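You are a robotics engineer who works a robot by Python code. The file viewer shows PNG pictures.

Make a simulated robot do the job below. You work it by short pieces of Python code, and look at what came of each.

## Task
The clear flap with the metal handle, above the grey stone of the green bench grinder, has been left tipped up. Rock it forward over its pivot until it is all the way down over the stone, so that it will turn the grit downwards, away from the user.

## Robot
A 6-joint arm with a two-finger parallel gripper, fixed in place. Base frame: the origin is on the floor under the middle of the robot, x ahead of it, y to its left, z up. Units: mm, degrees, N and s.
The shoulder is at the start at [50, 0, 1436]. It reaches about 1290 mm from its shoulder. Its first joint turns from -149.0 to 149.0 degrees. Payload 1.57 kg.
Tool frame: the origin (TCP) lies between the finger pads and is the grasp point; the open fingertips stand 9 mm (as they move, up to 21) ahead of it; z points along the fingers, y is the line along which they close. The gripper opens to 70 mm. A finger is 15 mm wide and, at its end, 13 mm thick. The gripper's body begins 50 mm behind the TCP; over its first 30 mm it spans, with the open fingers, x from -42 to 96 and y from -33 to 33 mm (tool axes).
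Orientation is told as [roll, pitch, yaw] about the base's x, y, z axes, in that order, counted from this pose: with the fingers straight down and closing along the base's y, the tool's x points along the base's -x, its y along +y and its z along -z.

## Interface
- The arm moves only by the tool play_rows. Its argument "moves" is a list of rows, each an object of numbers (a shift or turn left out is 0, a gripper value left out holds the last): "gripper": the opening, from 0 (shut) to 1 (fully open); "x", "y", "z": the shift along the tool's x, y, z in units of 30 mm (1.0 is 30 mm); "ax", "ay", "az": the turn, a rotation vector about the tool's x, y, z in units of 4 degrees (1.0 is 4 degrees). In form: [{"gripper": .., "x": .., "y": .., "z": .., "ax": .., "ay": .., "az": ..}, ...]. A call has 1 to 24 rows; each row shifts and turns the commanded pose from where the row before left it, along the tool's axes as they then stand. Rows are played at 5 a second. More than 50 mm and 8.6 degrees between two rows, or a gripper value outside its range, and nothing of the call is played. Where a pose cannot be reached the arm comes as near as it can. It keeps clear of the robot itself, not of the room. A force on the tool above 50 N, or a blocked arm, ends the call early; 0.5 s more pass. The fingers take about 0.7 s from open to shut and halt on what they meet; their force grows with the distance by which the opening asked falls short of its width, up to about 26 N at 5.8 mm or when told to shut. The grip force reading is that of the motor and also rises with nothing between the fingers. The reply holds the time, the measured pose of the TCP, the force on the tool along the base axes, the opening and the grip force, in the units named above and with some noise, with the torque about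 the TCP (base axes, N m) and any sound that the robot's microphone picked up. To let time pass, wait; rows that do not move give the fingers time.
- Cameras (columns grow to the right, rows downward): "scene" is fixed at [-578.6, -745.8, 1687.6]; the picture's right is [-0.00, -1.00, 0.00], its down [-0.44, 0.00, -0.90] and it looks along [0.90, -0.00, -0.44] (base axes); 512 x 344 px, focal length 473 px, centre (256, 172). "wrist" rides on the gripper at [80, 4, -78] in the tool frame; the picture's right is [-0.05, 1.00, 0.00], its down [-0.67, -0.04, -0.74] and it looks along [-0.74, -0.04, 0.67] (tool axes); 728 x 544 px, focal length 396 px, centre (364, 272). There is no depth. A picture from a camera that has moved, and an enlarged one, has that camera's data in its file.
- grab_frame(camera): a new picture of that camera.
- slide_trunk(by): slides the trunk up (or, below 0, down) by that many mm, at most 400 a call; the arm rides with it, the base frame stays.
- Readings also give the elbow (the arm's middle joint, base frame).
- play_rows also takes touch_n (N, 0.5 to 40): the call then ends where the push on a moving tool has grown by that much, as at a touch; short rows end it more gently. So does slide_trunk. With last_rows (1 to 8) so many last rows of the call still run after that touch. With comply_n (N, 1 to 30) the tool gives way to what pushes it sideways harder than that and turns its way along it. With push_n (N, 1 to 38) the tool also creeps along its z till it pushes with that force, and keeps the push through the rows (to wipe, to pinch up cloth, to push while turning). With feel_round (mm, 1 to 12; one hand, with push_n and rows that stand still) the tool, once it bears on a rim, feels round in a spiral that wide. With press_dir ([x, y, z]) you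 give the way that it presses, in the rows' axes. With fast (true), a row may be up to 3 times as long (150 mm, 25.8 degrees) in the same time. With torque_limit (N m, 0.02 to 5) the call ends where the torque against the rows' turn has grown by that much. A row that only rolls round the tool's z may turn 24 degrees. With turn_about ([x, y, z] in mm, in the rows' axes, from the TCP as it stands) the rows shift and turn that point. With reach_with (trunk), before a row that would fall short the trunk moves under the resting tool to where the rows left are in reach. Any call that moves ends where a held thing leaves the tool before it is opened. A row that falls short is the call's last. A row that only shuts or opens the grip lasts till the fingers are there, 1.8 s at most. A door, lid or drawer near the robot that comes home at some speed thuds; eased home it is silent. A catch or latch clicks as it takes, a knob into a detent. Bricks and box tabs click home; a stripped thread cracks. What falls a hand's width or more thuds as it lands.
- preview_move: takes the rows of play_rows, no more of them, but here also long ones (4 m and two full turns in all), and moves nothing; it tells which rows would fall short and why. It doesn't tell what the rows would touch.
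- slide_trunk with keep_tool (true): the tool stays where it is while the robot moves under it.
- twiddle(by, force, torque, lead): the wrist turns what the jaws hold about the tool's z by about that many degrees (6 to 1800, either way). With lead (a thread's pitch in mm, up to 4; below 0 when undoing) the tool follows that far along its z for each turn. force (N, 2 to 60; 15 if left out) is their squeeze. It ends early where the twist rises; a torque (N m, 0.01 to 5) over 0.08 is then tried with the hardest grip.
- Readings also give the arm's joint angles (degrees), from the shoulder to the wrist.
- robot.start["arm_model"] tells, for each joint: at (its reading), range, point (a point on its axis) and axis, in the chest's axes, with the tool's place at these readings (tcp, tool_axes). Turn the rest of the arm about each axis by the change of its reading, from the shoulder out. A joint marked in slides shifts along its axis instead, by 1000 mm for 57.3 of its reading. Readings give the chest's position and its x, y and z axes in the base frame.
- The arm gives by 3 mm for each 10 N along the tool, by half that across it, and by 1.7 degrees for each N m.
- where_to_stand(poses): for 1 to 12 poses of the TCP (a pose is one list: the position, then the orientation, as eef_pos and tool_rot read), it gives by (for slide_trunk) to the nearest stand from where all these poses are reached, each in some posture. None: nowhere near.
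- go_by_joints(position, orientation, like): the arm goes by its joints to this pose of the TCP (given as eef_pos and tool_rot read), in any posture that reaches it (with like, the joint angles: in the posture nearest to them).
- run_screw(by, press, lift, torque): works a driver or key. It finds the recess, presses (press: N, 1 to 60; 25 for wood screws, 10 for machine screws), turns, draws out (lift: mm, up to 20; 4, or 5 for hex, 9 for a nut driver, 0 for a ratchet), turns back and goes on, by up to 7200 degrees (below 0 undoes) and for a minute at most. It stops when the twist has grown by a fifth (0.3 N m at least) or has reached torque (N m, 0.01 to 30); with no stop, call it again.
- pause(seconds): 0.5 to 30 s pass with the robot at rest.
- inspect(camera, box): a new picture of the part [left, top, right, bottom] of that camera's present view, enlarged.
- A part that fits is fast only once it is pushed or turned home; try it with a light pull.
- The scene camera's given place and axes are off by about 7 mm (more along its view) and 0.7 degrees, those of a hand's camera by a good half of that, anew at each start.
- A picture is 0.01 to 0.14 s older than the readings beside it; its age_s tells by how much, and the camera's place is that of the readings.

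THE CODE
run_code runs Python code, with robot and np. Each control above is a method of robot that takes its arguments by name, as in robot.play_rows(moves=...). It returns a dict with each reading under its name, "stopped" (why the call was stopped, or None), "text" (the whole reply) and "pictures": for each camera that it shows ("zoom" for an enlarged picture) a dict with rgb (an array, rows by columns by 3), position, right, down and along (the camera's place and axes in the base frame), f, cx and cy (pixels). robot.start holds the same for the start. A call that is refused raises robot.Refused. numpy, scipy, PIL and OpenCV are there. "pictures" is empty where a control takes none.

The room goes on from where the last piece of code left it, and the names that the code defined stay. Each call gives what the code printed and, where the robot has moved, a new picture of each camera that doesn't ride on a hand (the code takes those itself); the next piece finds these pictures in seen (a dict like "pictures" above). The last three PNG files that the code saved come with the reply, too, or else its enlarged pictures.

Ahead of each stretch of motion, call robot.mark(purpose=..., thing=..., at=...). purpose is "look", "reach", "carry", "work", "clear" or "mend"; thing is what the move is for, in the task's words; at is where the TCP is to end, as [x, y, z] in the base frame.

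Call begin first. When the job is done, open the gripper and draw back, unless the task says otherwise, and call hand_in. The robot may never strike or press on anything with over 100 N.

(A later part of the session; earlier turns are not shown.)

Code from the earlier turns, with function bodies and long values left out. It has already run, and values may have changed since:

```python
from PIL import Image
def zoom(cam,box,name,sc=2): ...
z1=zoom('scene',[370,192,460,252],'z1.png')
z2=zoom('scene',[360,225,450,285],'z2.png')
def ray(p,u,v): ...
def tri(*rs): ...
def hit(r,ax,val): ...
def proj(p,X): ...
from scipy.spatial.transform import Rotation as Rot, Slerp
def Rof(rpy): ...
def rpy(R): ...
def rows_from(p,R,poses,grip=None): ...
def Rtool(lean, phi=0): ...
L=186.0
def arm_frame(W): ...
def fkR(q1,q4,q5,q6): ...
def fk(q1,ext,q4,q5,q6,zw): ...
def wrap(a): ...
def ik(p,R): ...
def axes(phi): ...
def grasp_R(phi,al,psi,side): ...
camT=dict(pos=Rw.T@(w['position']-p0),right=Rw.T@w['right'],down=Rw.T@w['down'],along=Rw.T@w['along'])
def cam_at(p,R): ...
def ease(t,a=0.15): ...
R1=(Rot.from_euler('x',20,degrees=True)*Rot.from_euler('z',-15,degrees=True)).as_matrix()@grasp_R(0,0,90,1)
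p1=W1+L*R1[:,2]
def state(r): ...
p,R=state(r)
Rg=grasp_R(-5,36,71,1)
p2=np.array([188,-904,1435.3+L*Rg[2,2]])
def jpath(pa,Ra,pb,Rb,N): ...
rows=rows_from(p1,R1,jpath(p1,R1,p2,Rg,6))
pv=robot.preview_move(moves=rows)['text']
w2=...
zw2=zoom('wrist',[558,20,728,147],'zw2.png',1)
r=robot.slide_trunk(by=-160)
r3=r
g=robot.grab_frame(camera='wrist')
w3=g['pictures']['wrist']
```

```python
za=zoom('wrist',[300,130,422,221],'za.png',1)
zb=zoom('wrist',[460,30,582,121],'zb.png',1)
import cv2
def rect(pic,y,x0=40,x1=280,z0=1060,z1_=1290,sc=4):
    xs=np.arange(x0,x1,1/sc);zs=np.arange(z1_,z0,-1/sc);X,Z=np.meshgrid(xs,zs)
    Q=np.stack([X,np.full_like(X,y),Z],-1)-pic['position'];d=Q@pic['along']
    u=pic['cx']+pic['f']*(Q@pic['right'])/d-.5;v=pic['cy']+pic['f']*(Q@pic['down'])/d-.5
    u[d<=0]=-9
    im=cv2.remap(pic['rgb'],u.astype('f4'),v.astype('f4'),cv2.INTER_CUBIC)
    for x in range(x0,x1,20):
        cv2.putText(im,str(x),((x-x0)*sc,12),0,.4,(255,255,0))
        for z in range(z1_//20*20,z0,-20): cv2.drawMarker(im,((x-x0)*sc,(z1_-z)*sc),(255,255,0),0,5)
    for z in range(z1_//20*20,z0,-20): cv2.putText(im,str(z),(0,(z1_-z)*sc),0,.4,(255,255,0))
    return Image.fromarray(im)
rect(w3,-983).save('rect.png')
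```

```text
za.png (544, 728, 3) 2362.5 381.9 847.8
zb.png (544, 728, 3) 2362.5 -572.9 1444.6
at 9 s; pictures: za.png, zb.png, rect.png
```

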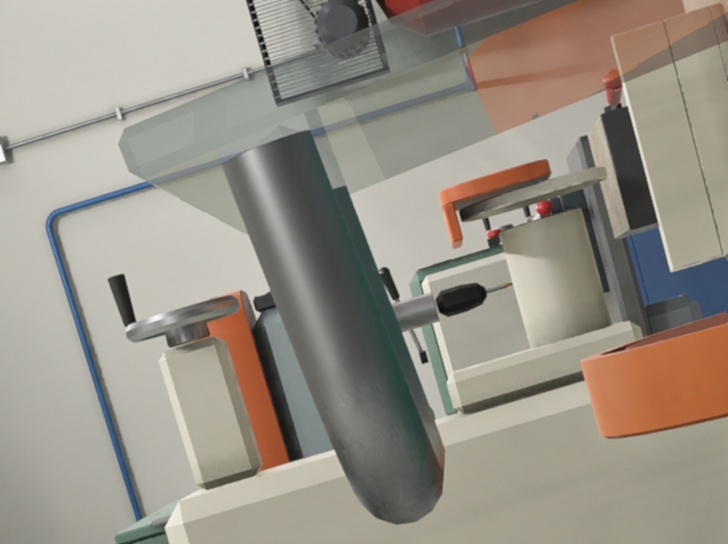

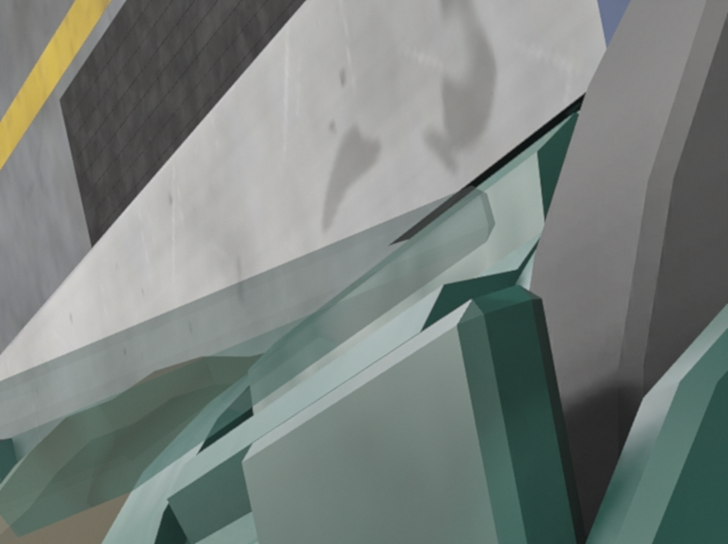

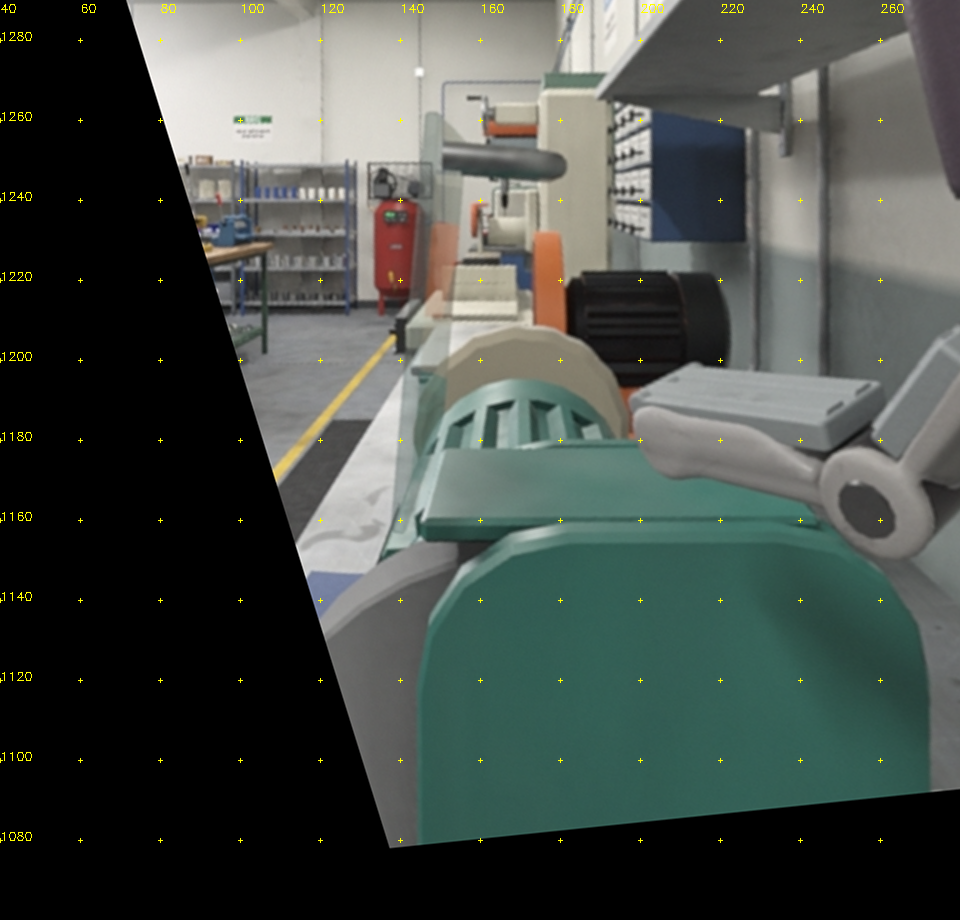

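```python
print('near post',tri(ray(za,268,148),ray(zw2,494,143)),tri(ray(za,268,148),ray(zw2,494,143),ray(z1,298/2,224/2)))
print('near top corner',tri(ray(za,125,152),ray(z1,214/2,176/2)))
print('near low corner',tri(ray(zb,490,208),ray(z2,264/2,386/2)))
print('far low corner',tri(ray(zb,250,400),ray(z2,880/2,386/2)))
print('top plate',tri(ray(zb,460,322),ray(z2,383/2,395/2)),tri(ray(zb,244,462),ray(z2,733/2,395/2)))
b=hit(ray(za,393,482),1,-1010);print('bar',b,[hit(ray(zw2,u,v),2,b[2]) for u,v in [(250,484),(440,438)]],hit(ray(z1,240,71),2,b[2]))
H=np.array([139,-1030,1158.]);B=np.array([180,-1030,1248.5])
r_,n_=axes(-5);rb,nb=(B-H)@r_,(B-H)@n_;print(rb,nb)
p,R=state(r3);print(ik(p,R))
ZW=1275.5
def arc_pose(phi,al,H,rb,nb,off=3,zw=None):
    # bar lies 'off' mm ahead of the TCP
    zw=ZW if zw is None else zw
    r_,n_=axes(phi);b=H+rb*r_+nb*n_
    c=(zw-b[2])/((L+off)*np.sin(np.radians(al)))
    psi=phi+np.degrees(np.arccos(c))
    R=grasp_R(phi,al,psi,1);return b-off*R[:,2],R,psi
for al in (36,42,48):
  print(al)
  for phi in range(-5,136,10):
    p,R,psi=arc_pose(phi,al,H,rb,nb);print(phi,round(psi,1),p,ik(p,R) if psi==psi else None) if psi==psi else None
```

```text
near post (array([ 149.7, -995.1, 1251.8]), [np.float64(0.1606679432608434), np.float64(0.16066794326094527)]) (array([ 149.9, -997.1, 1252.1]), [np.float64(0.5388688631479293), np.float64(1.4587024026994433), np.float64(1.7727516383880368)])
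near top corner (array([ 148.2, -983.1, 1262.7]), [np.float64(0.7915296623789423), np.float64(0.7915296623790499)])
near low corner (array([ 139.6, -983.1, 1157.4]), [np.float64(0.6611153993568382), np.float64(0.6611153993571348)])
far low corner (array([  139.4, -1083. ,  1149.5]), [np.float64(7.480043400977165), np.float64(7.480043400976988)])
top plate (array([  144.2, -1004.4,  1152.1]), [np.float64(0.7497743910994752), np.float64(0.7497743910998513)]) (array([  144.3, -1062.2,  1152.1]), [np.float64(0.6411198360227807), np.float64(0.6411198360227061)])
bar [  179.5 -1010.   1250.2] [array([  179.3, -1050. ,  1250.2]), array([  179. , -1011.5,  1250.2])] [  182.  -1036.5  1250.2]
93.72900562995696 32.9563879030985
[  72.1  790.8  -79.6  -53.6    5.2 1275.8]
36
-5 70.9 [  181.7 -1027.6  1248.9] [  74.8  908.7  -79.4  -50.8    4.7 1275.5]
5 84.0 [  165.4 -1027.6  1254.6] [  75.8  904.9  -81.6  -50.     3.5 1275.5]
15 95.4 [  148.3 -1027.6  1257.4] [  76.8  901.   -82.6  -49.1    2.9 1275.5]
25 105.3 [  131.  -1027.6  1257.2] [  77.9  897.2  -82.4  -48.     2.7 1275.5]
35 113.7 [  114.  -1027.6  1254. ] [  79.   893.6  -80.9  -46.9    3.  1275.5]
45 120.4 [   97.7 -1027.6  1248. ] [  80.1  890.4  -78.1  -45.7    3.5 1275.5]
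55 125.7 [   82.8 -1027.6  1239.3] [  81.2  887.6  -73.9  -44.4    4.2 1275.5]
65 129.4 [   69.6 -1027.6  1228.2] [  82.3  885.   -68.1  -43.     4.8 1275.5]
75 131.4 [   58.5 -1027.6  1215.1] [  83.5  882.7  -60.7  -41.5    5.4 1275.5]
85 131.5 [   49.8 -1027.6  1200.2] [  84.9  880.6  -50.8  -39.9    5.5 1275.5]
95 128.3 [   43.7 -1027.6  1184.1] [  86.5  878.7  -37.1  -38.     4.8 1275.5]
105 113.3 [   40.2 -1027.6  1167.3] [  89.6  877.1   -8.8  -36.1    0.6 1275.5]
code15:16: RuntimeWarning: invalid value encountered in arccos
  psi=phi+np.degrees(np.arccos(c))
42
-5 72.7 [  182.  -1027.8  1248.9] [  74.1  924.9  -80.3  -57.6    4.  1275.5]
5 85.3 [  165.6 -1027.8  1254.6] [  75.   920.9  -82.3  -56.8    3.  1275.5]
15 96.6 [  148.6 -1027.8  1257.4] [  76.   916.7  -83.2  -55.9    2.4 1275.5]
25 106.5 [  131.2 -1027.8  1257.2] [  77.1  912.7  -83.1  -54.8    2.3 1275.5]
35 115.1 [  114.2 -1027.8  1254. ] [  78.1  908.9  -81.8  -53.7    2.5 1275.5]
45 122.2 [   98.  -1027.8  1248. ] [  79.2  905.5  -79.3  -52.6    3.  1275.5]
55 128.1 [   83.  -1027.8  1239.3] [  80.3  902.4  -75.6  -51.3    3.6 1275.5]
65 132.7 [   69.8 -1027.8  1228.2] [  81.4  899.7  -70.6  -50.1    4.3 1275.5]
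75 136.0 [   58.7 -1027.8  1215.1] [  82.5  897.3  -64.4  -48.7    4.9 1275.5]
85 137.8 [   50.1 -1027.8  1200.2] [  83.6  895.   -56.5  -47.2    5.2 1275.5]
95 137.8 [   44.1 -1027.8  1184.1] [  85.   893.   -46.5  -45.5    5.2 1275.5]
105 134.6 [   40.9 -1027.8  1167.3] [  86.6  891.1  -32.7  -43.7    4.2 1275.5]
48
-5 73.9 [  182.2 -1028.   1248.9] [  73.5  942.4  -80.9  -64.3    3.5 1275.5]
5 86.3 [  165.9 -1028.   1254.6] [  74.4  938.1  -82.8  -63.5    2.6 1275.5]
15 97.5 [  148.8 -1028.   1257.4] [  75.4  933.8  -83.7  -62.5    2.1 1275.5]
25 107.4 [  131.5 -1028.   1257.2] [  76.4  929.5  -83.6  -61.5    2.  1275.5]
35 116.1 [  114.4 -1028.   1254. ] [  77.5  925.6  -82.4  -60.4    2.2 1275.5]
45 123.5 [   98.2 -1028.   1248. ] [  78.5  922.   -80.1  -59.3    2.6 1275.5]
55 129.8 [   83.3 -1028.   1239.3] [  79.6  918.8  -76.8  -58.1    3.2 1275.5]
65 135.0 [   70.1 -1028.   1228.2] [  80.6  915.9  -72.3  -56.9    3.8 1275.5]
75 139.1 [   59.  -1028.   1215.1] [  81.6  913.3  -66.8  -55.6    4.4 1275.5]
85 142.0 [   50.4 -1028.   1200.2] [  82.7  911.   -60.1  -54.3    4.9 1275.5]
95 143.6 [   44.4 -1028.   1184.1] [  83.8  908.8  -51.9  -52.8    5.1 1275.5]
105 143.5 [   41.3 -1028.   1167.3] [  85.1  906.8  -41.7  -51.1    4.9 1275.5]
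115 140.1 [   41.1 -1028.   1150.3] [  86.9  904.9  -27.5  -49.4    3.7 1275.5]
at 9 s; pictures: none, as the robot has not moved
```

```python
fa=zoom('wrist',[150,210,338,350],'fa.png',1)
fb=zoom('wrist',[430,200,618,340],'fb.png',1)
p,R=state(r3)
for nm,pic,sg in (('fa',fa,-1),('fb',fb,1)):
    im=pic['rgb'].copy()
    for x in (-7.5,7.5):
        for z in (9,0,-28):
            uv=proj(pic,p+R@np.array([x,sg*34.75,z]));print(nm,x,z,uv)
            cv2.drawMarker(im,tuple(int(round(a)) for a in uv),(255,0,0) if x>0 else (0,0,255),0,10)
    Image.fromarray(im).save(nm+'.png')
print(w3['position'],proj(w3,w3['position']+[0,-1000,0]))
```

```text
fa.png (544, 728, 3) 1533.1 828.7 241.0
fb.png (544, 728, 3) 1533.1 -255.6 279.7
fa -7.5 9 [426.3 180.5]
fa -7.5 0 [406.1 263.3]
fa -7.5 -28 [327.8 583.8]
fa 7.5 9 [376.5  40.9]
fa 7.5 0 [351.5 124.4]
fa 7.5 -28 [252.1 455.9]
fb -7.5 9 [198.1 187.3]
fb -7.5 0 [221.4 270.4]
fb -7.5 -28 [311.9 593.9]
fb 7.5 9 [232.5  41. ]
fb 7.5 0 [260.2 124.6]
fb 7.5 -28 [370.6 458.3]
[ 169.  -791.7 1241.4] [376.  187.1]
at 9 s; pictures: fa.png, fb.png
```

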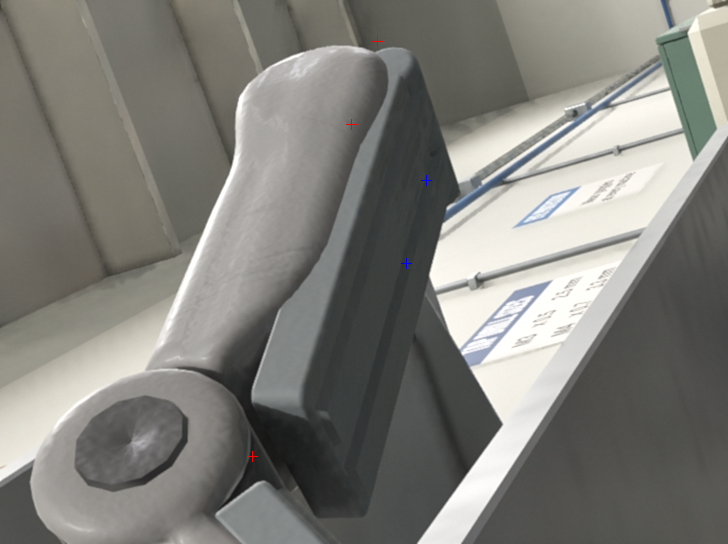

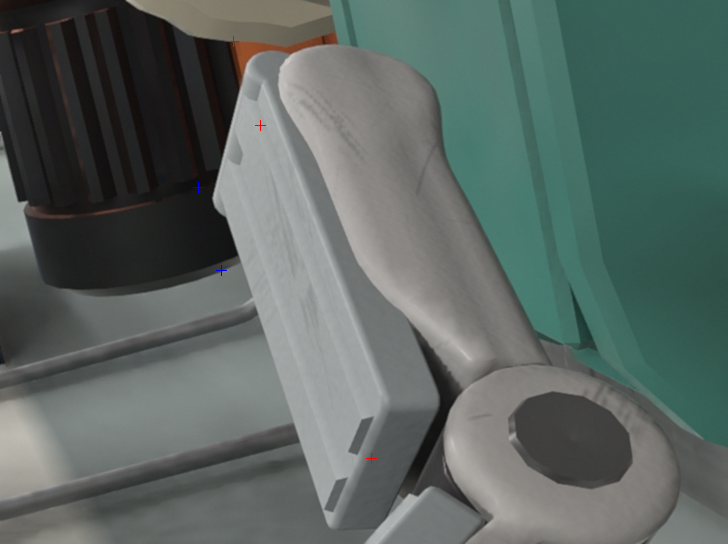

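```python
dcam=-1.9*camT['right']-0.9*camT['down']-2.0*camT['along']
def fix(pic,R):
    q=dict(pic);q['position']=pic['position']+R@dcam;return q
print(R@dcam)
H=np.array([138.2,-1030,1159.]);B=np.array([178.2,-1030,1251.8])
r_,n_=axes(-5);rb,nb=(B-H)@r_,(B-H)@n_;print(rb,nb)
pc,Rc=np.array([187.4,-903.4,1248.9]),Rg
pg,Rg2,psi=arc_pose(-5,37,H,rb,nb,off=5);print(pg,psi,ik(pg,Rg2))
N=8;sl=Slerp([0,1],Rot.from_matrix([Rc,Rg2]));poses=[]
for i in range(1,N+1):
    t=ease(i/N,0.3);Q=sl(t).as_matrix();q=pc+(pg-pc)*t+np.array([16*t*(1-t),0,0]);q[2]=ZW+L*Q[2,2];poses.append((q,Q))
rows=rows_from(pc,Rc,poses,grip=[.9,.8,.7,.6,.6,.6,.6,.6])
pv=robot.preview_move(moves=rows)['text'];print(pv)
if 'every row' in pv:
    robot.mark(purpose='reach',thing='metal handle of the clear flap',at=[float(v) for v in pg])
    r=robot.play_rows(moves=rows);print(r['text']);print(pg,rpy(Rg2));r4=r
    w4=fix(robot.grab_frame(camera='wrist')['pictures']['wrist'],state(r)[1]);im=w4['rgb'].copy()
    for y in (-1005,-1030,-1055):
        cv2.drawMarker(im,tuple(int(round(a)) for a in proj(w4,[B[0],y,B[2]])),(255,0,0),0,8)
    Image.fromarray(im).save('w4.png')
    zs=zoom('scene',[320,150,480,258],'zs.png')
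```

```text
[-1.8  1.8  1.4]
95.93309769282027 31.759734996687147
[  181.1 -1026.   1252.4] 73.10126552312346 [  74.7  909.8  -81.   -52.1    4.  1275.5]
every row is in reach
time: 11.3
eef_pos: [178.8, -1024.4, 1254.3]
tool_rot: [-82.6, -9.6, -37.3]
wrist_force: [0.7, -1.2, -0.5]
ft_torque: [-0.02, 0.01, -0.02]
width: 42.4
gripper_force: 0.0
joint angles: [74.8, 0.0, 12.3, 12.3, -80.7, -51.8, 3.9]
elbow: [261.2, -779.2, 1275.0]
joints allow a turn about the tool's z of: [160.0, -170.0]
trunk travel left (down, up): [-771.0, 199.0]
chest position: [-1.0, -0.3, 1276.2]
chest axes: [[1.0, 0.0, 0.0002], [0.0, 1.0, 0.0], [-0.0002, 0.0, 1.0]]
[  181.1 -1026.   1252.4] [-82.8  -9.5 -37.6]
zs.png (344, 512, 3) 1505.2 -202.7 70.1
at 11 s; pictures: scene, w4.png, zs.png
```

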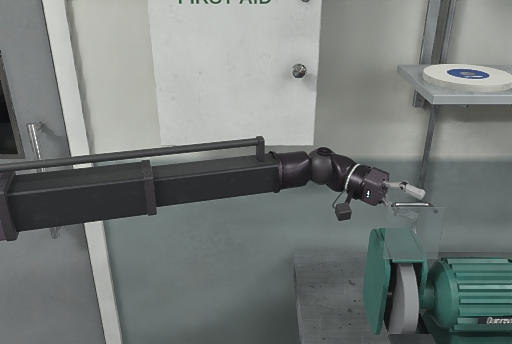

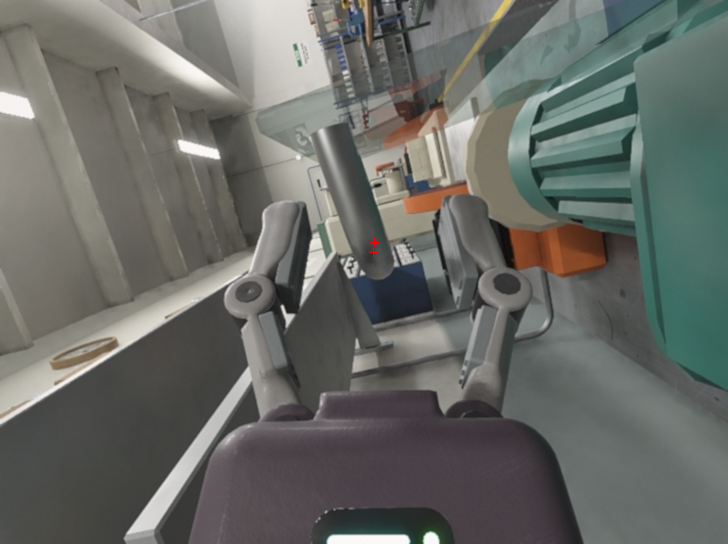

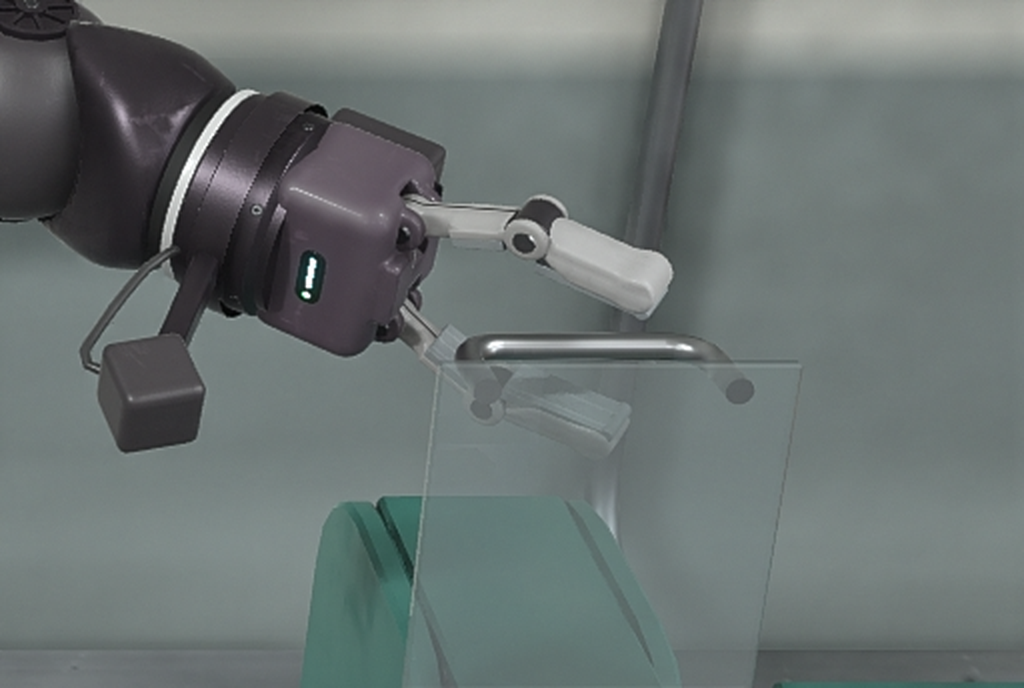

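```python
G=0.055
r=robot.play_rows(moves=[dict(gripper=G),dict(gripper=G),dict(gripper=G)]);print(r['text']);r5=r
w5=fix(robot.grab_frame(camera='wrist')['pictures']['wrist'],state(r)[1]);Image.fromarray(w5['rgb']).save('w5.png')
zs=zoom('scene',[320,150,480,258],'zs.png')
from scipy.interpolate import PchipInterpolator
alf=PchipInterpolator([-5,40,70,85,95,105,115,125,135,142],[37,33,31,31.5,33,37,43,51,62,74])
for phi in range(-5,142,7):
    p,R,psi=arc_pose(phi,float(alf(phi)),H,rb,nb,off=5);print(phi,round(psi,1),p,ik(p,R) if psi==psi else None,cam_at(p,R)['position'])
```

```text
time: 12.8
eef_pos: [179.3, -1024.4, 1254.2]
tool_rot: [-83.1, -9.5, -37.9]
wrist_force: [0.6, 0.5, 0.1]
mean force: [0.1, 0.08, 0.33]
ft_torque: [0.01, 0.0, 0.04]
width: 8.2
gripper_force: 21.3
joint angles: [74.7, 0.0, 12.3, 12.3, -81.3, -52.3, 4.2]
elbow: [266.1, -780.7, 1275.3]
joints allow a turn about the tool's z of: [160.0, -170.0]
trunk travel left (down, up): [-771.0, 199.0]
chest position: [-0.3, 1.1, 1273.2]
chest axes: [[1.0, 0.0, 0.0001], [0.0, 1.0, 0.0], [-0.0001, 0.0, 1.0]]
zs.png (344, 512, 3) 1505.2 -202.7 70.1
-5 73.1 [  181.1 -1026.   1252.4] [  74.7  909.8  -81.   -52.1    4.  1275.5] [ 164.9 -915.3 1244.1]
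2 82.1 [  169.5 -1026.   1256.5] [  75.4  905.2  -82.4  -50.7    3.2 1275.5] [ 151.6 -915.5 1248.5]
9 90.3 [  157.4 -1025.9  1259.2] [  76.2  900.7  -83.3  -49.3    2.7 1275.5] [ 138.1 -915.7 1251.4]
16 97.8 [  145.1 -1025.9  1260.4] [  77.1  896.2  -83.7  -47.8    2.5 1275.5] [ 124.5 -915.9 1252.6]
23 104.6 [  132.7 -1025.9  1260.1] [  77.9  892.1  -83.4  -46.3    2.4 1275.5] [ 111.  -916.1 1252.1]
30 110.5 [  120.5 -1025.8  1258.4] [  78.8  888.1  -82.5  -44.9    2.6 1275.5] [  97.8 -916.3 1249.8]
37 115.6 [  108.5 -1025.8  1255.3] [  79.7  884.5  -80.9  -43.4    3.  1275.5] [  85.1 -916.5 1245.7]
44 119.7 [   97.  -1025.8  1250.7] [  80.6  881.1  -78.5  -41.9    3.5 1275.5] [  73.1 -916.7 1239.8]
51 122.9 [   86.2 -1025.8  1244.9] [  81.5  877.8  -75.2  -40.2    4.1 1275.5] [  61.9 -917.  1232. ]
58 125.2 [   76.1 -1025.7  1237.8] [  82.4  874.8  -71.   -38.6    4.7 1275.5] [  52.  -917.2 1222.5]
65 126.4 [   66.9 -1025.7  1229.6] [  83.3  872.3  -65.8  -37.1    5.3 1275.5] [  43.8 -917.4 1211.6]
72 126.9 [   58.9 -1025.7  1220.3] [  84.3  870.7  -59.6  -35.8    5.6 1275.5] [  37.8 -917.5 1199.7]
79 126.4 [   52.  -1025.7  1210.2] [  85.2  869.7  -52.1  -34.9    5.7 1275.5] [  34.1 -917.4 1187.3]
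86 124.6 [   46.3 -1025.7  1199.4] [  86.2  869.1  -43.   -34.     5.3 1275.5] [  32.6 -917.2 1174.6]
93 122.2 [   42.  -1025.8  1188. ] [  87.3  870.   -32.7  -34.     4.2 1275.5] [  33.5 -916.8 1163. ]
100 120.3 [   39.2 -1025.9  1176.3] [  88.3  873.3  -22.6  -35.3    2.8 1275.5] [  36.  -916.  1153.9]
107 120.9 [   37.9 -1026.1  1164.3] [  89.   879.7  -15.2  -38.3    1.6 1275.5] [  38.7 -915.1 1148. ]
114 124.3 [   38.2 -1026.3  1152.3] [  89.3  888.8  -11.1  -42.4    1.  1275.5] [  41.6 -914.5 1144.3]
121 131.0 [   40.3 -1026.6  1140.4] [  89.1  901.1  -10.8  -47.7    1.2 1275.5] [  45.4 -914.6 1142.4]
128 140.7 [   43.9 -1027.1  1128.9] [  88.3  917.8  -13.8  -54.3    2.  1275.5] [  51.9 -916.  1142.8]
135 151.3 [   49.1 -1027.7  1117.9] [  87.3  941.4  -17.7  -62.8    3.  1275.5] [  62.3 -919.9 1146.1]
at 13 s; pictures: scene, w5.png, zs.png
```

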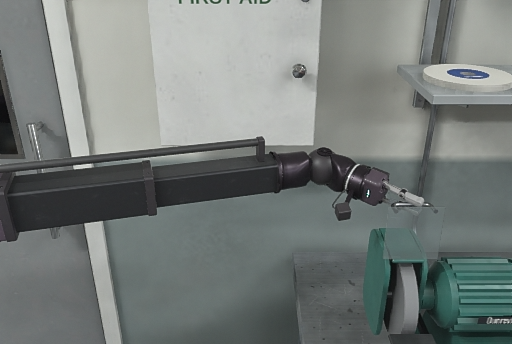

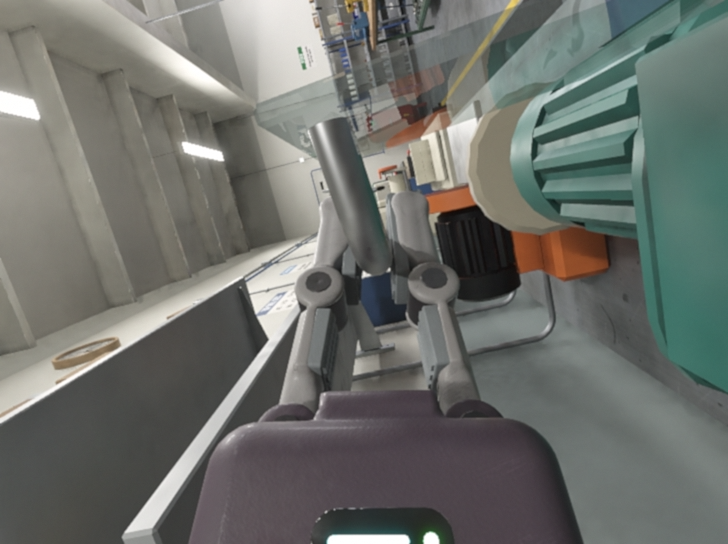

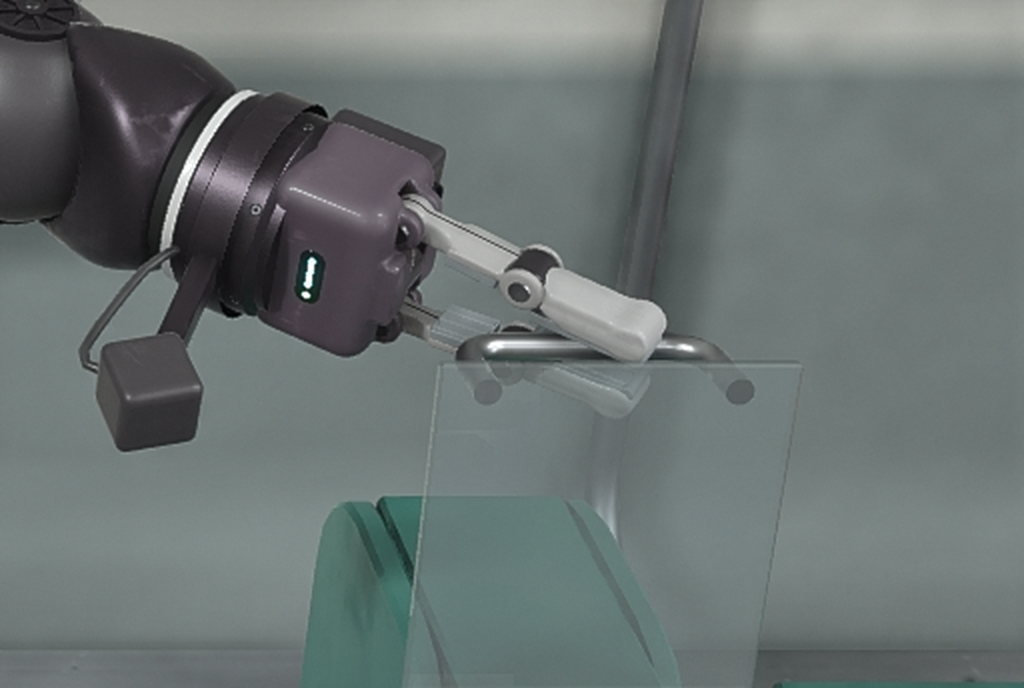

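```python
alf=PchipInterpolator([-5,40,70,85,95,105,115,125,135,142],[37,35,33.5,33.5,34.5,38,43.5,51,60,70])
cur=(pg,Rg2)
def arc(ph0,ph1,n,touch,H_=None,tail=0,**kw):
    global cur,r
    H_=H if H_ is None else H_
    poses=[]
    for i in range(1,n+1):
        ph=ph0+(ph1-ph0)*i/n
        Hh=H+(H_-H)*min(1,i/3);a,b=axes(-5)
        poses.append(arc_pose(ph,float(alf(ph)),Hh,(B-Hh)@a,(B-Hh)@b,off=5)[:2])
    rows=rows_from(*cur,poses)+[dict(x=0)]*tail
    pv=robot.preview_move(moves=rows)['text'];print(pv)
    if 'every row' not in pv: return
    robot.mark(purpose='work',thing='clear flap with the metal handle',at=[float(v) for v in poses[-1][0]])
    r=robot.play_rows(moves=rows,touch_n=touch,**kw);print(r['text']);print('aim',poses[-1][0],rpy(poses[-1][1]),r['stopped'])
    cur=poses[-1]
    p,R=state(r);b=p+5*R[:,2]-H;ph=np.degrees(np.arctan2(-b[0],b[2])+np.arctan2(nb,rb))
    u=b*[1,0,1];rad=np.linalg.norm(u);u/=rad;t=np.array([-u[2],0,u[0]]);F=np.array(r['wrist_force'])
    print('phi',ph,'radius',rad,np.hypot(rb,nb),'F rad',F@u,'F tan',F@t)
def look(tag):
    wp=fix(robot.grab_frame(camera='wrist')['pictures']['wrist'],state(r)[1]);Image.fromarray(wp['rgb']).save('w%s.png'%tag)
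    zs=zoom('scene',[290,180,512,329],'zs.png');return wp,zs
arc(-5,45,10,14)
w6,zs6=look('6');r6=r
```

```text
every row is in reach
time: 16.7
eef_pos: [92.8, -1024.3, 1251.1]
tool_rot: [-82.0, -11.4, -35.7]
wrist_force: [-1.6, -1.1, 9.7]
ft_torque: [-0.09, -0.03, 0.05]
width: 7.6
gripper_force: 20.4
joint angles: [80.4, 0.0, 11.6, 11.6, -78.5, -44.2, 3.1]
elbow: [180.5, -770.8, 1277.4]
joints allow a turn about the tool's z of: [170.0, -170.0]
trunk travel left (down, up): [-771.0, 199.0]
chest position: [0.1, 1.0, 1275.6]
chest axes: [[1.0, 0.0, 0.0004], [0.0, 1.0, -0.0006], [-0.0004, 0.0006, 1.0]]
aim [   95.6 -1025.9  1250. ] [-82.  -11.4 -35.5] None
phi 46.10713560500965 radius 103.33590016160247 101.05364911768397 F rad 9.32722755868196 F tan -3.1068997519333874
zs.png (344, 512, 3) 1089.9 -78.4 -18.3
at 17 s; pictures: scene, w6.png, zs.png
```

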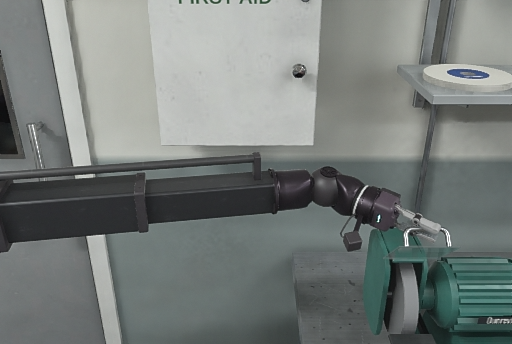

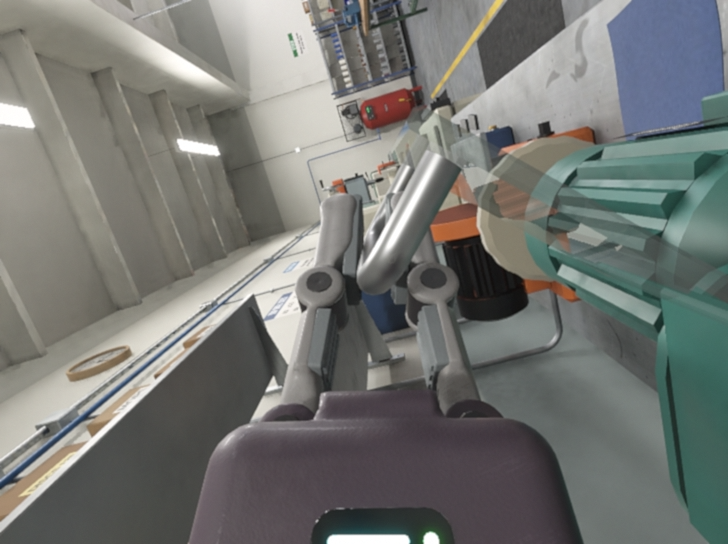

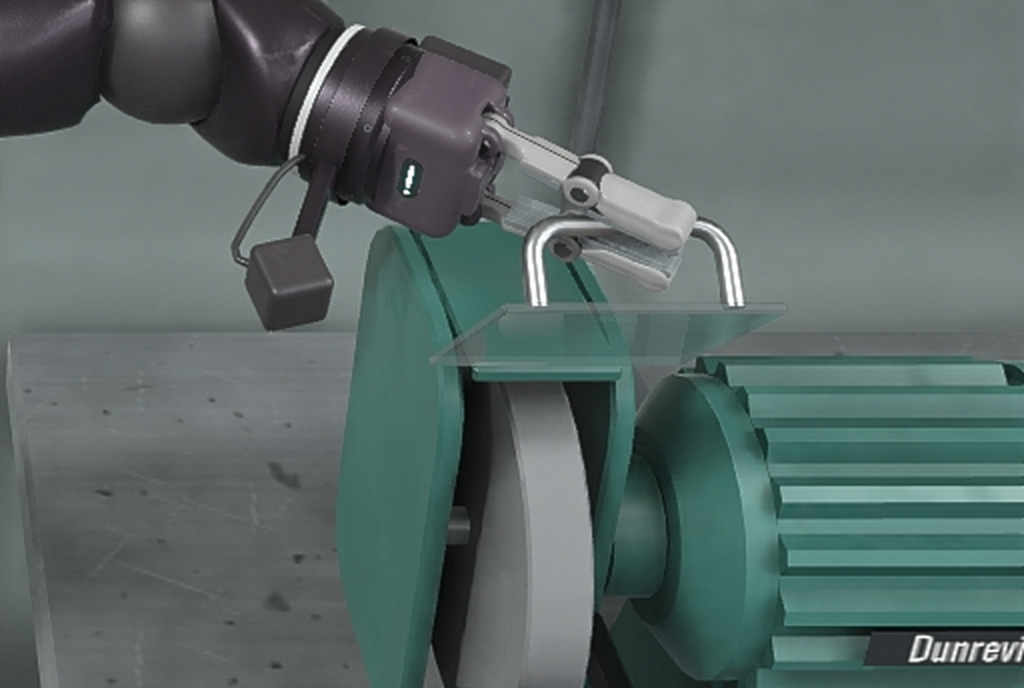

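```python
zc=zoom('scene',[378,215,468,275],'zc.png')
rect(w6,-995,x0=30,x1=200,z0=1140,z1_=1290,sc=6).save('rect.png')
rect(w5,-995,x0=90,x1=260,z0=1140,z1_=1290,sc=6).save('rect5.png')
```

```text
zc.png (344, 512, 3) 2688.4 -694.0 -243.3
at 17 s; pictures: zc.png, rect.png, rect5.png
```

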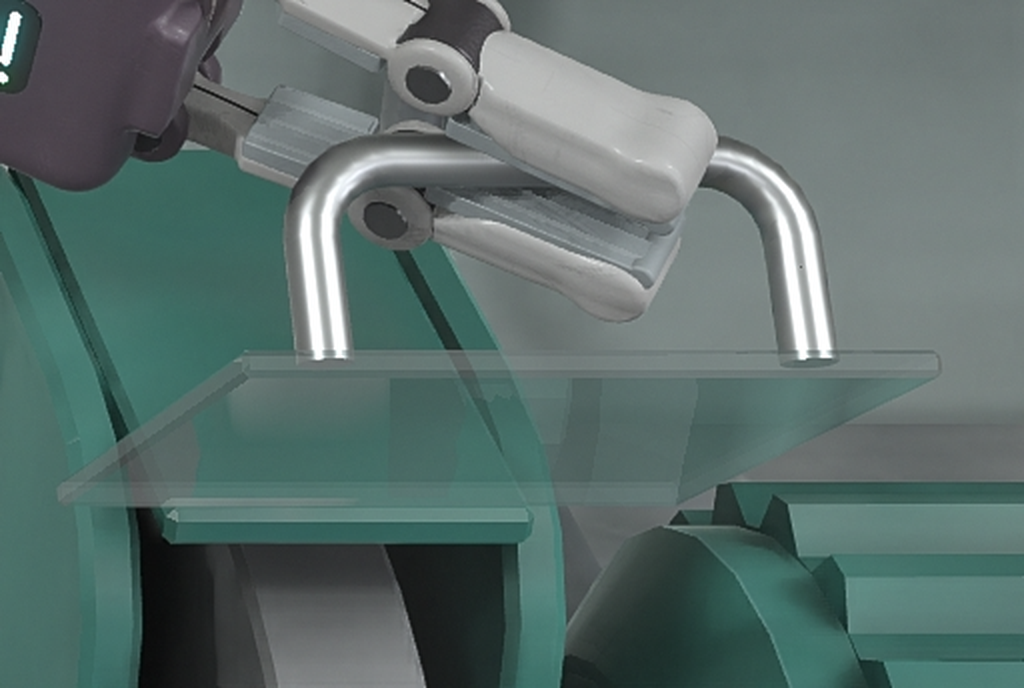

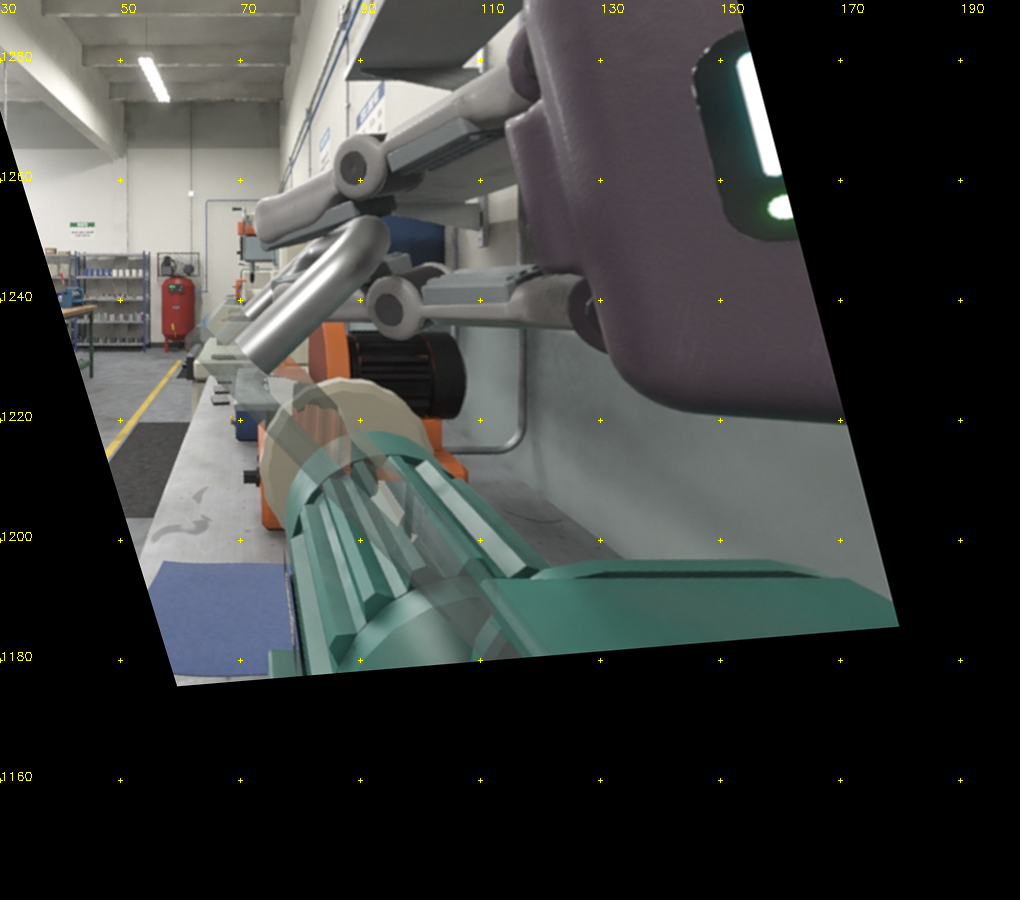

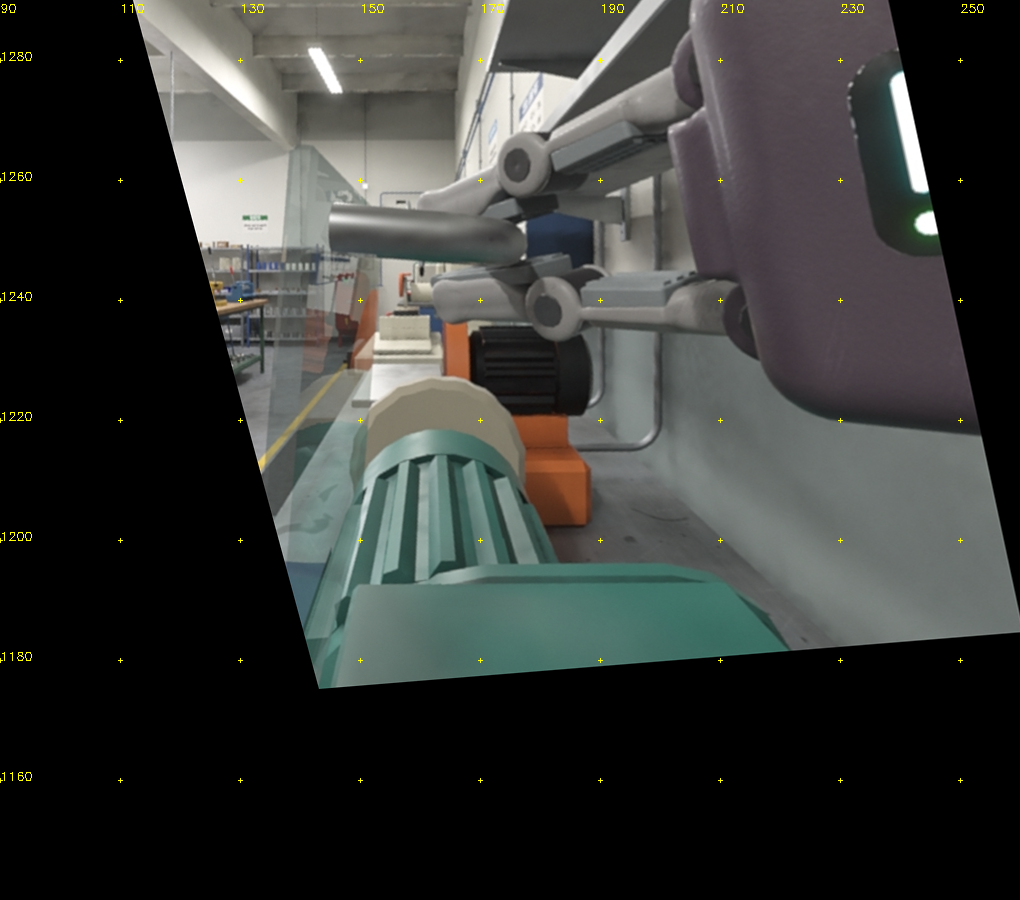

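```python
def pair(pic,a,b,wd):
    # two points on a line along y, wd apart: their place
    o,d1=ray(pic,a[0]/2,a[1]/2);_,d2=ray(pic,b[0]/2,b[1]/2)
    k=wd/(d1[1]/d1[0]-d2[1]/d2[0]);return o+k*(d1/d1[0]+d2/d2[0])/2
def mid(pic,a,b,y): return hit(ray(pic,(a[0]+b[0])/4,(a[1]+b[1])/4),1,y)
P0=pair(z1,(298,223),(749,223),71);print(P0);yc=P0[1]
print('post',mid(z1,(298,223),(749,223),yc),mid(zc,(324,357),(810,358),yc),pair(zc,(324,357),(810,358),71))
print('tip',mid(z1,(211,175),(857,175),yc),mid(zc,(243,364),(940,364),yc))
print('root',mid(z2,(260,381),(880,381),yc),mid(zc,(57,493),(677,493),yc))
```

```text
[  150.4 -1033.4  1253.7]
post [  150.4 -1033.4  1253.7] [   75.1 -1033.4  1231.2] [   72.2 -1032.2  1233.1]
tip [  149.5 -1033.4  1262.9] [   66.6 -1033.4  1235.9]
root [  140.3 -1033.4  1158.6] [  139.7 -1033.4  1159.4]
at 17 s; pictures: none, as the robot has not moved
```

```python
def arc(ph0,ph1,n,touch,dH=(0,0,0),tail=0,**kw):
    global cur,r,H
    dH=np.array(dH,float);poses=[]
    for i in range(1,n+1):
        ph=ph0+(ph1-ph0)*i/n
        poses.append(arc_pose(ph,float(alf(ph)),H+dH*min(1,i/3),rb,nb,off=5)[:2])
    rows=rows_from(*cur,poses)+[dict(x=0)]*tail
    pv=robot.preview_move(moves=rows)['text'];print(pv)
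    if 'every row' not in pv: return
    robot.mark(purpose='work',thing='clear flap with the metal handle',at=[float(v) for v in poses[-1][0]])
    r=robot.play_rows(moves=rows,touch_n=touch,**kw);print(r['text']);print('aim',poses[-1][0],rpy(poses[-1][1]),r['stopped'])
    cur=poses[-1];H=H+dH
    p,R=state(r);b=p+5*R[:,2]-H;ph=np.degrees(np.arctan2(-b[0],b[2])+np.arctan2(nb,rb))
    u=b*[1,0,1];rad=np.linalg.norm(u);u/=rad;t=np.array([-u[2],0,u[0]]);F=np.array(r['wrist_force'])
    print('phi',ph,'radius',rad,np.hypot(rb,nb),'F rad',F@u,'F tan',F@t)
arc(45,85,9,12,dH=(-1.1,0,1.2))
w7,zs7=look('7');r7=r
```

```text
every row is in reach
time: 19.9
eef_pos: [43.5, -1025.3, 1203.3]
tool_rot: [-60.8, -36.6, -43.1]
wrist_force: [-2.6, -0.5, 2.0]
ft_torque: [-0.03, 0.03, 0.07]
width: 7.6
gripper_force: 19.9
joint angles: [85.7, 0.0, 11.2, 11.2, -48.7, -36.5, 5.1]
elbow: [108.3, -770.9, 1274.7]
joints allow a turn about the tool's z of: [160.0, -170.0]
trunk travel left (down, up): [-771.0, 199.0]
chest position: [-1.7, -0.3, 1276.1]
chest axes: [[1.0, 0.0, 0.0006], [0.0, 1.0, -0.0001], [-0.0006, 0.0001, 1.0]]
aim [   46.2 -1025.8  1202.2] [-60.6 -36.6 -43.4] None
phi 85.01560887692908 radius 104.0036815543842 101.05364911768397 F rad 3.1790812197034857 F tan -0.8083579643503227
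zs.png (344, 512, 3) 1089.9 -78.4 -18.3
at 20 s; pictures: scene, w7.png, zs.png
```

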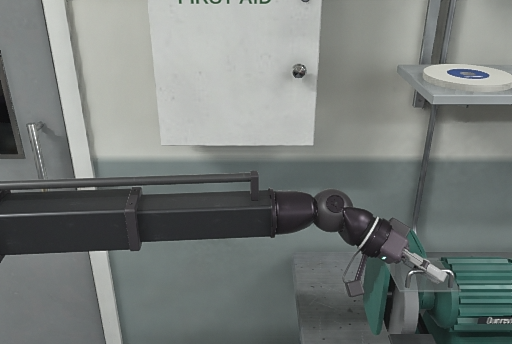

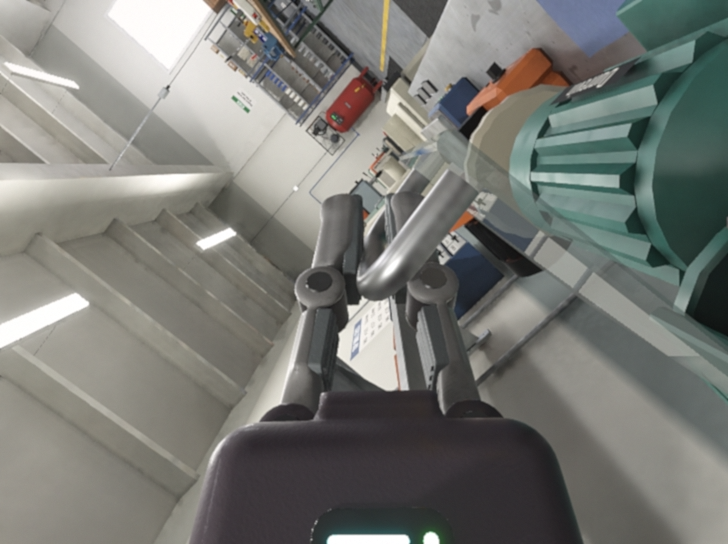

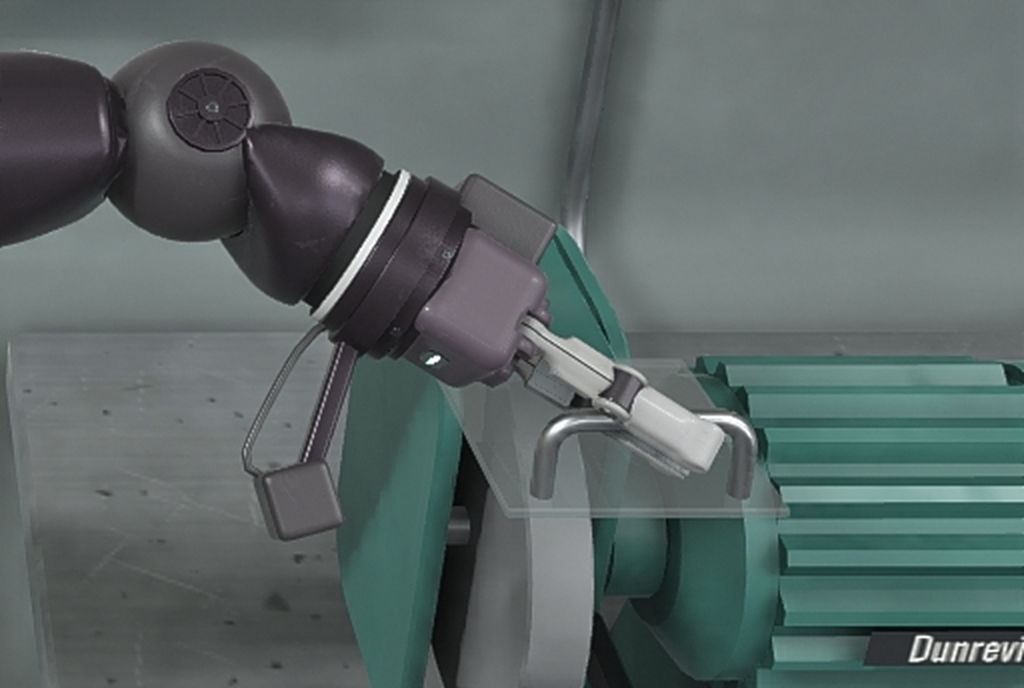

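```python
zd=zoom('scene',[385,245,475,305],'zd.png')
ze=zoom('wrist',[280,150,520,330],'ze.png',1)
rect(w7,-995,x0=0,x1=170,z0=1100,z1_=1250,sc=6).save('rect.png')
t=mid(zs7,(505,513),(790,513),yc);print(t,np.degrees(np.arctan2(140-t[0],t[2]-1159)),np.hypot(140-t[0],t[2]-1159))
def ang_from_row(pic,v,Lf=105):
    a=np.arange(50,150,.1);vs=[proj(pic,np.array([140,yc,1159])+Lf*axes(k)[0])[1]*2 for k in a];return a[np.argmin(abs(np.array(vs)-v))]
ph=ang_from_row(zs7,513);print(ph)
p,R=state(r7);a,b=axes(ph)
for y in (-1007,-1020,-1030,-1040): print(R.T@(np.array([136.5,y,1159])+rb*a+nb*b-p))
```

```text
zd.png (344, 512, 3) 2688.4 -733.9 -414.0
ze.png (544, 728, 3) 1196.5 255.2 368.7
[   33.3 -1033.4  1171.3] 83.43904233112902 107.37871487249694
84.3000000000005
[ 11.5   2.7 -14.3]
[ 4.4  2.7 -3.5]
[-1.1  2.7  4.9]
[-6.6  2.7 13.3]
at 20 s; pictures: zd.png, ze.png, rect.png
```

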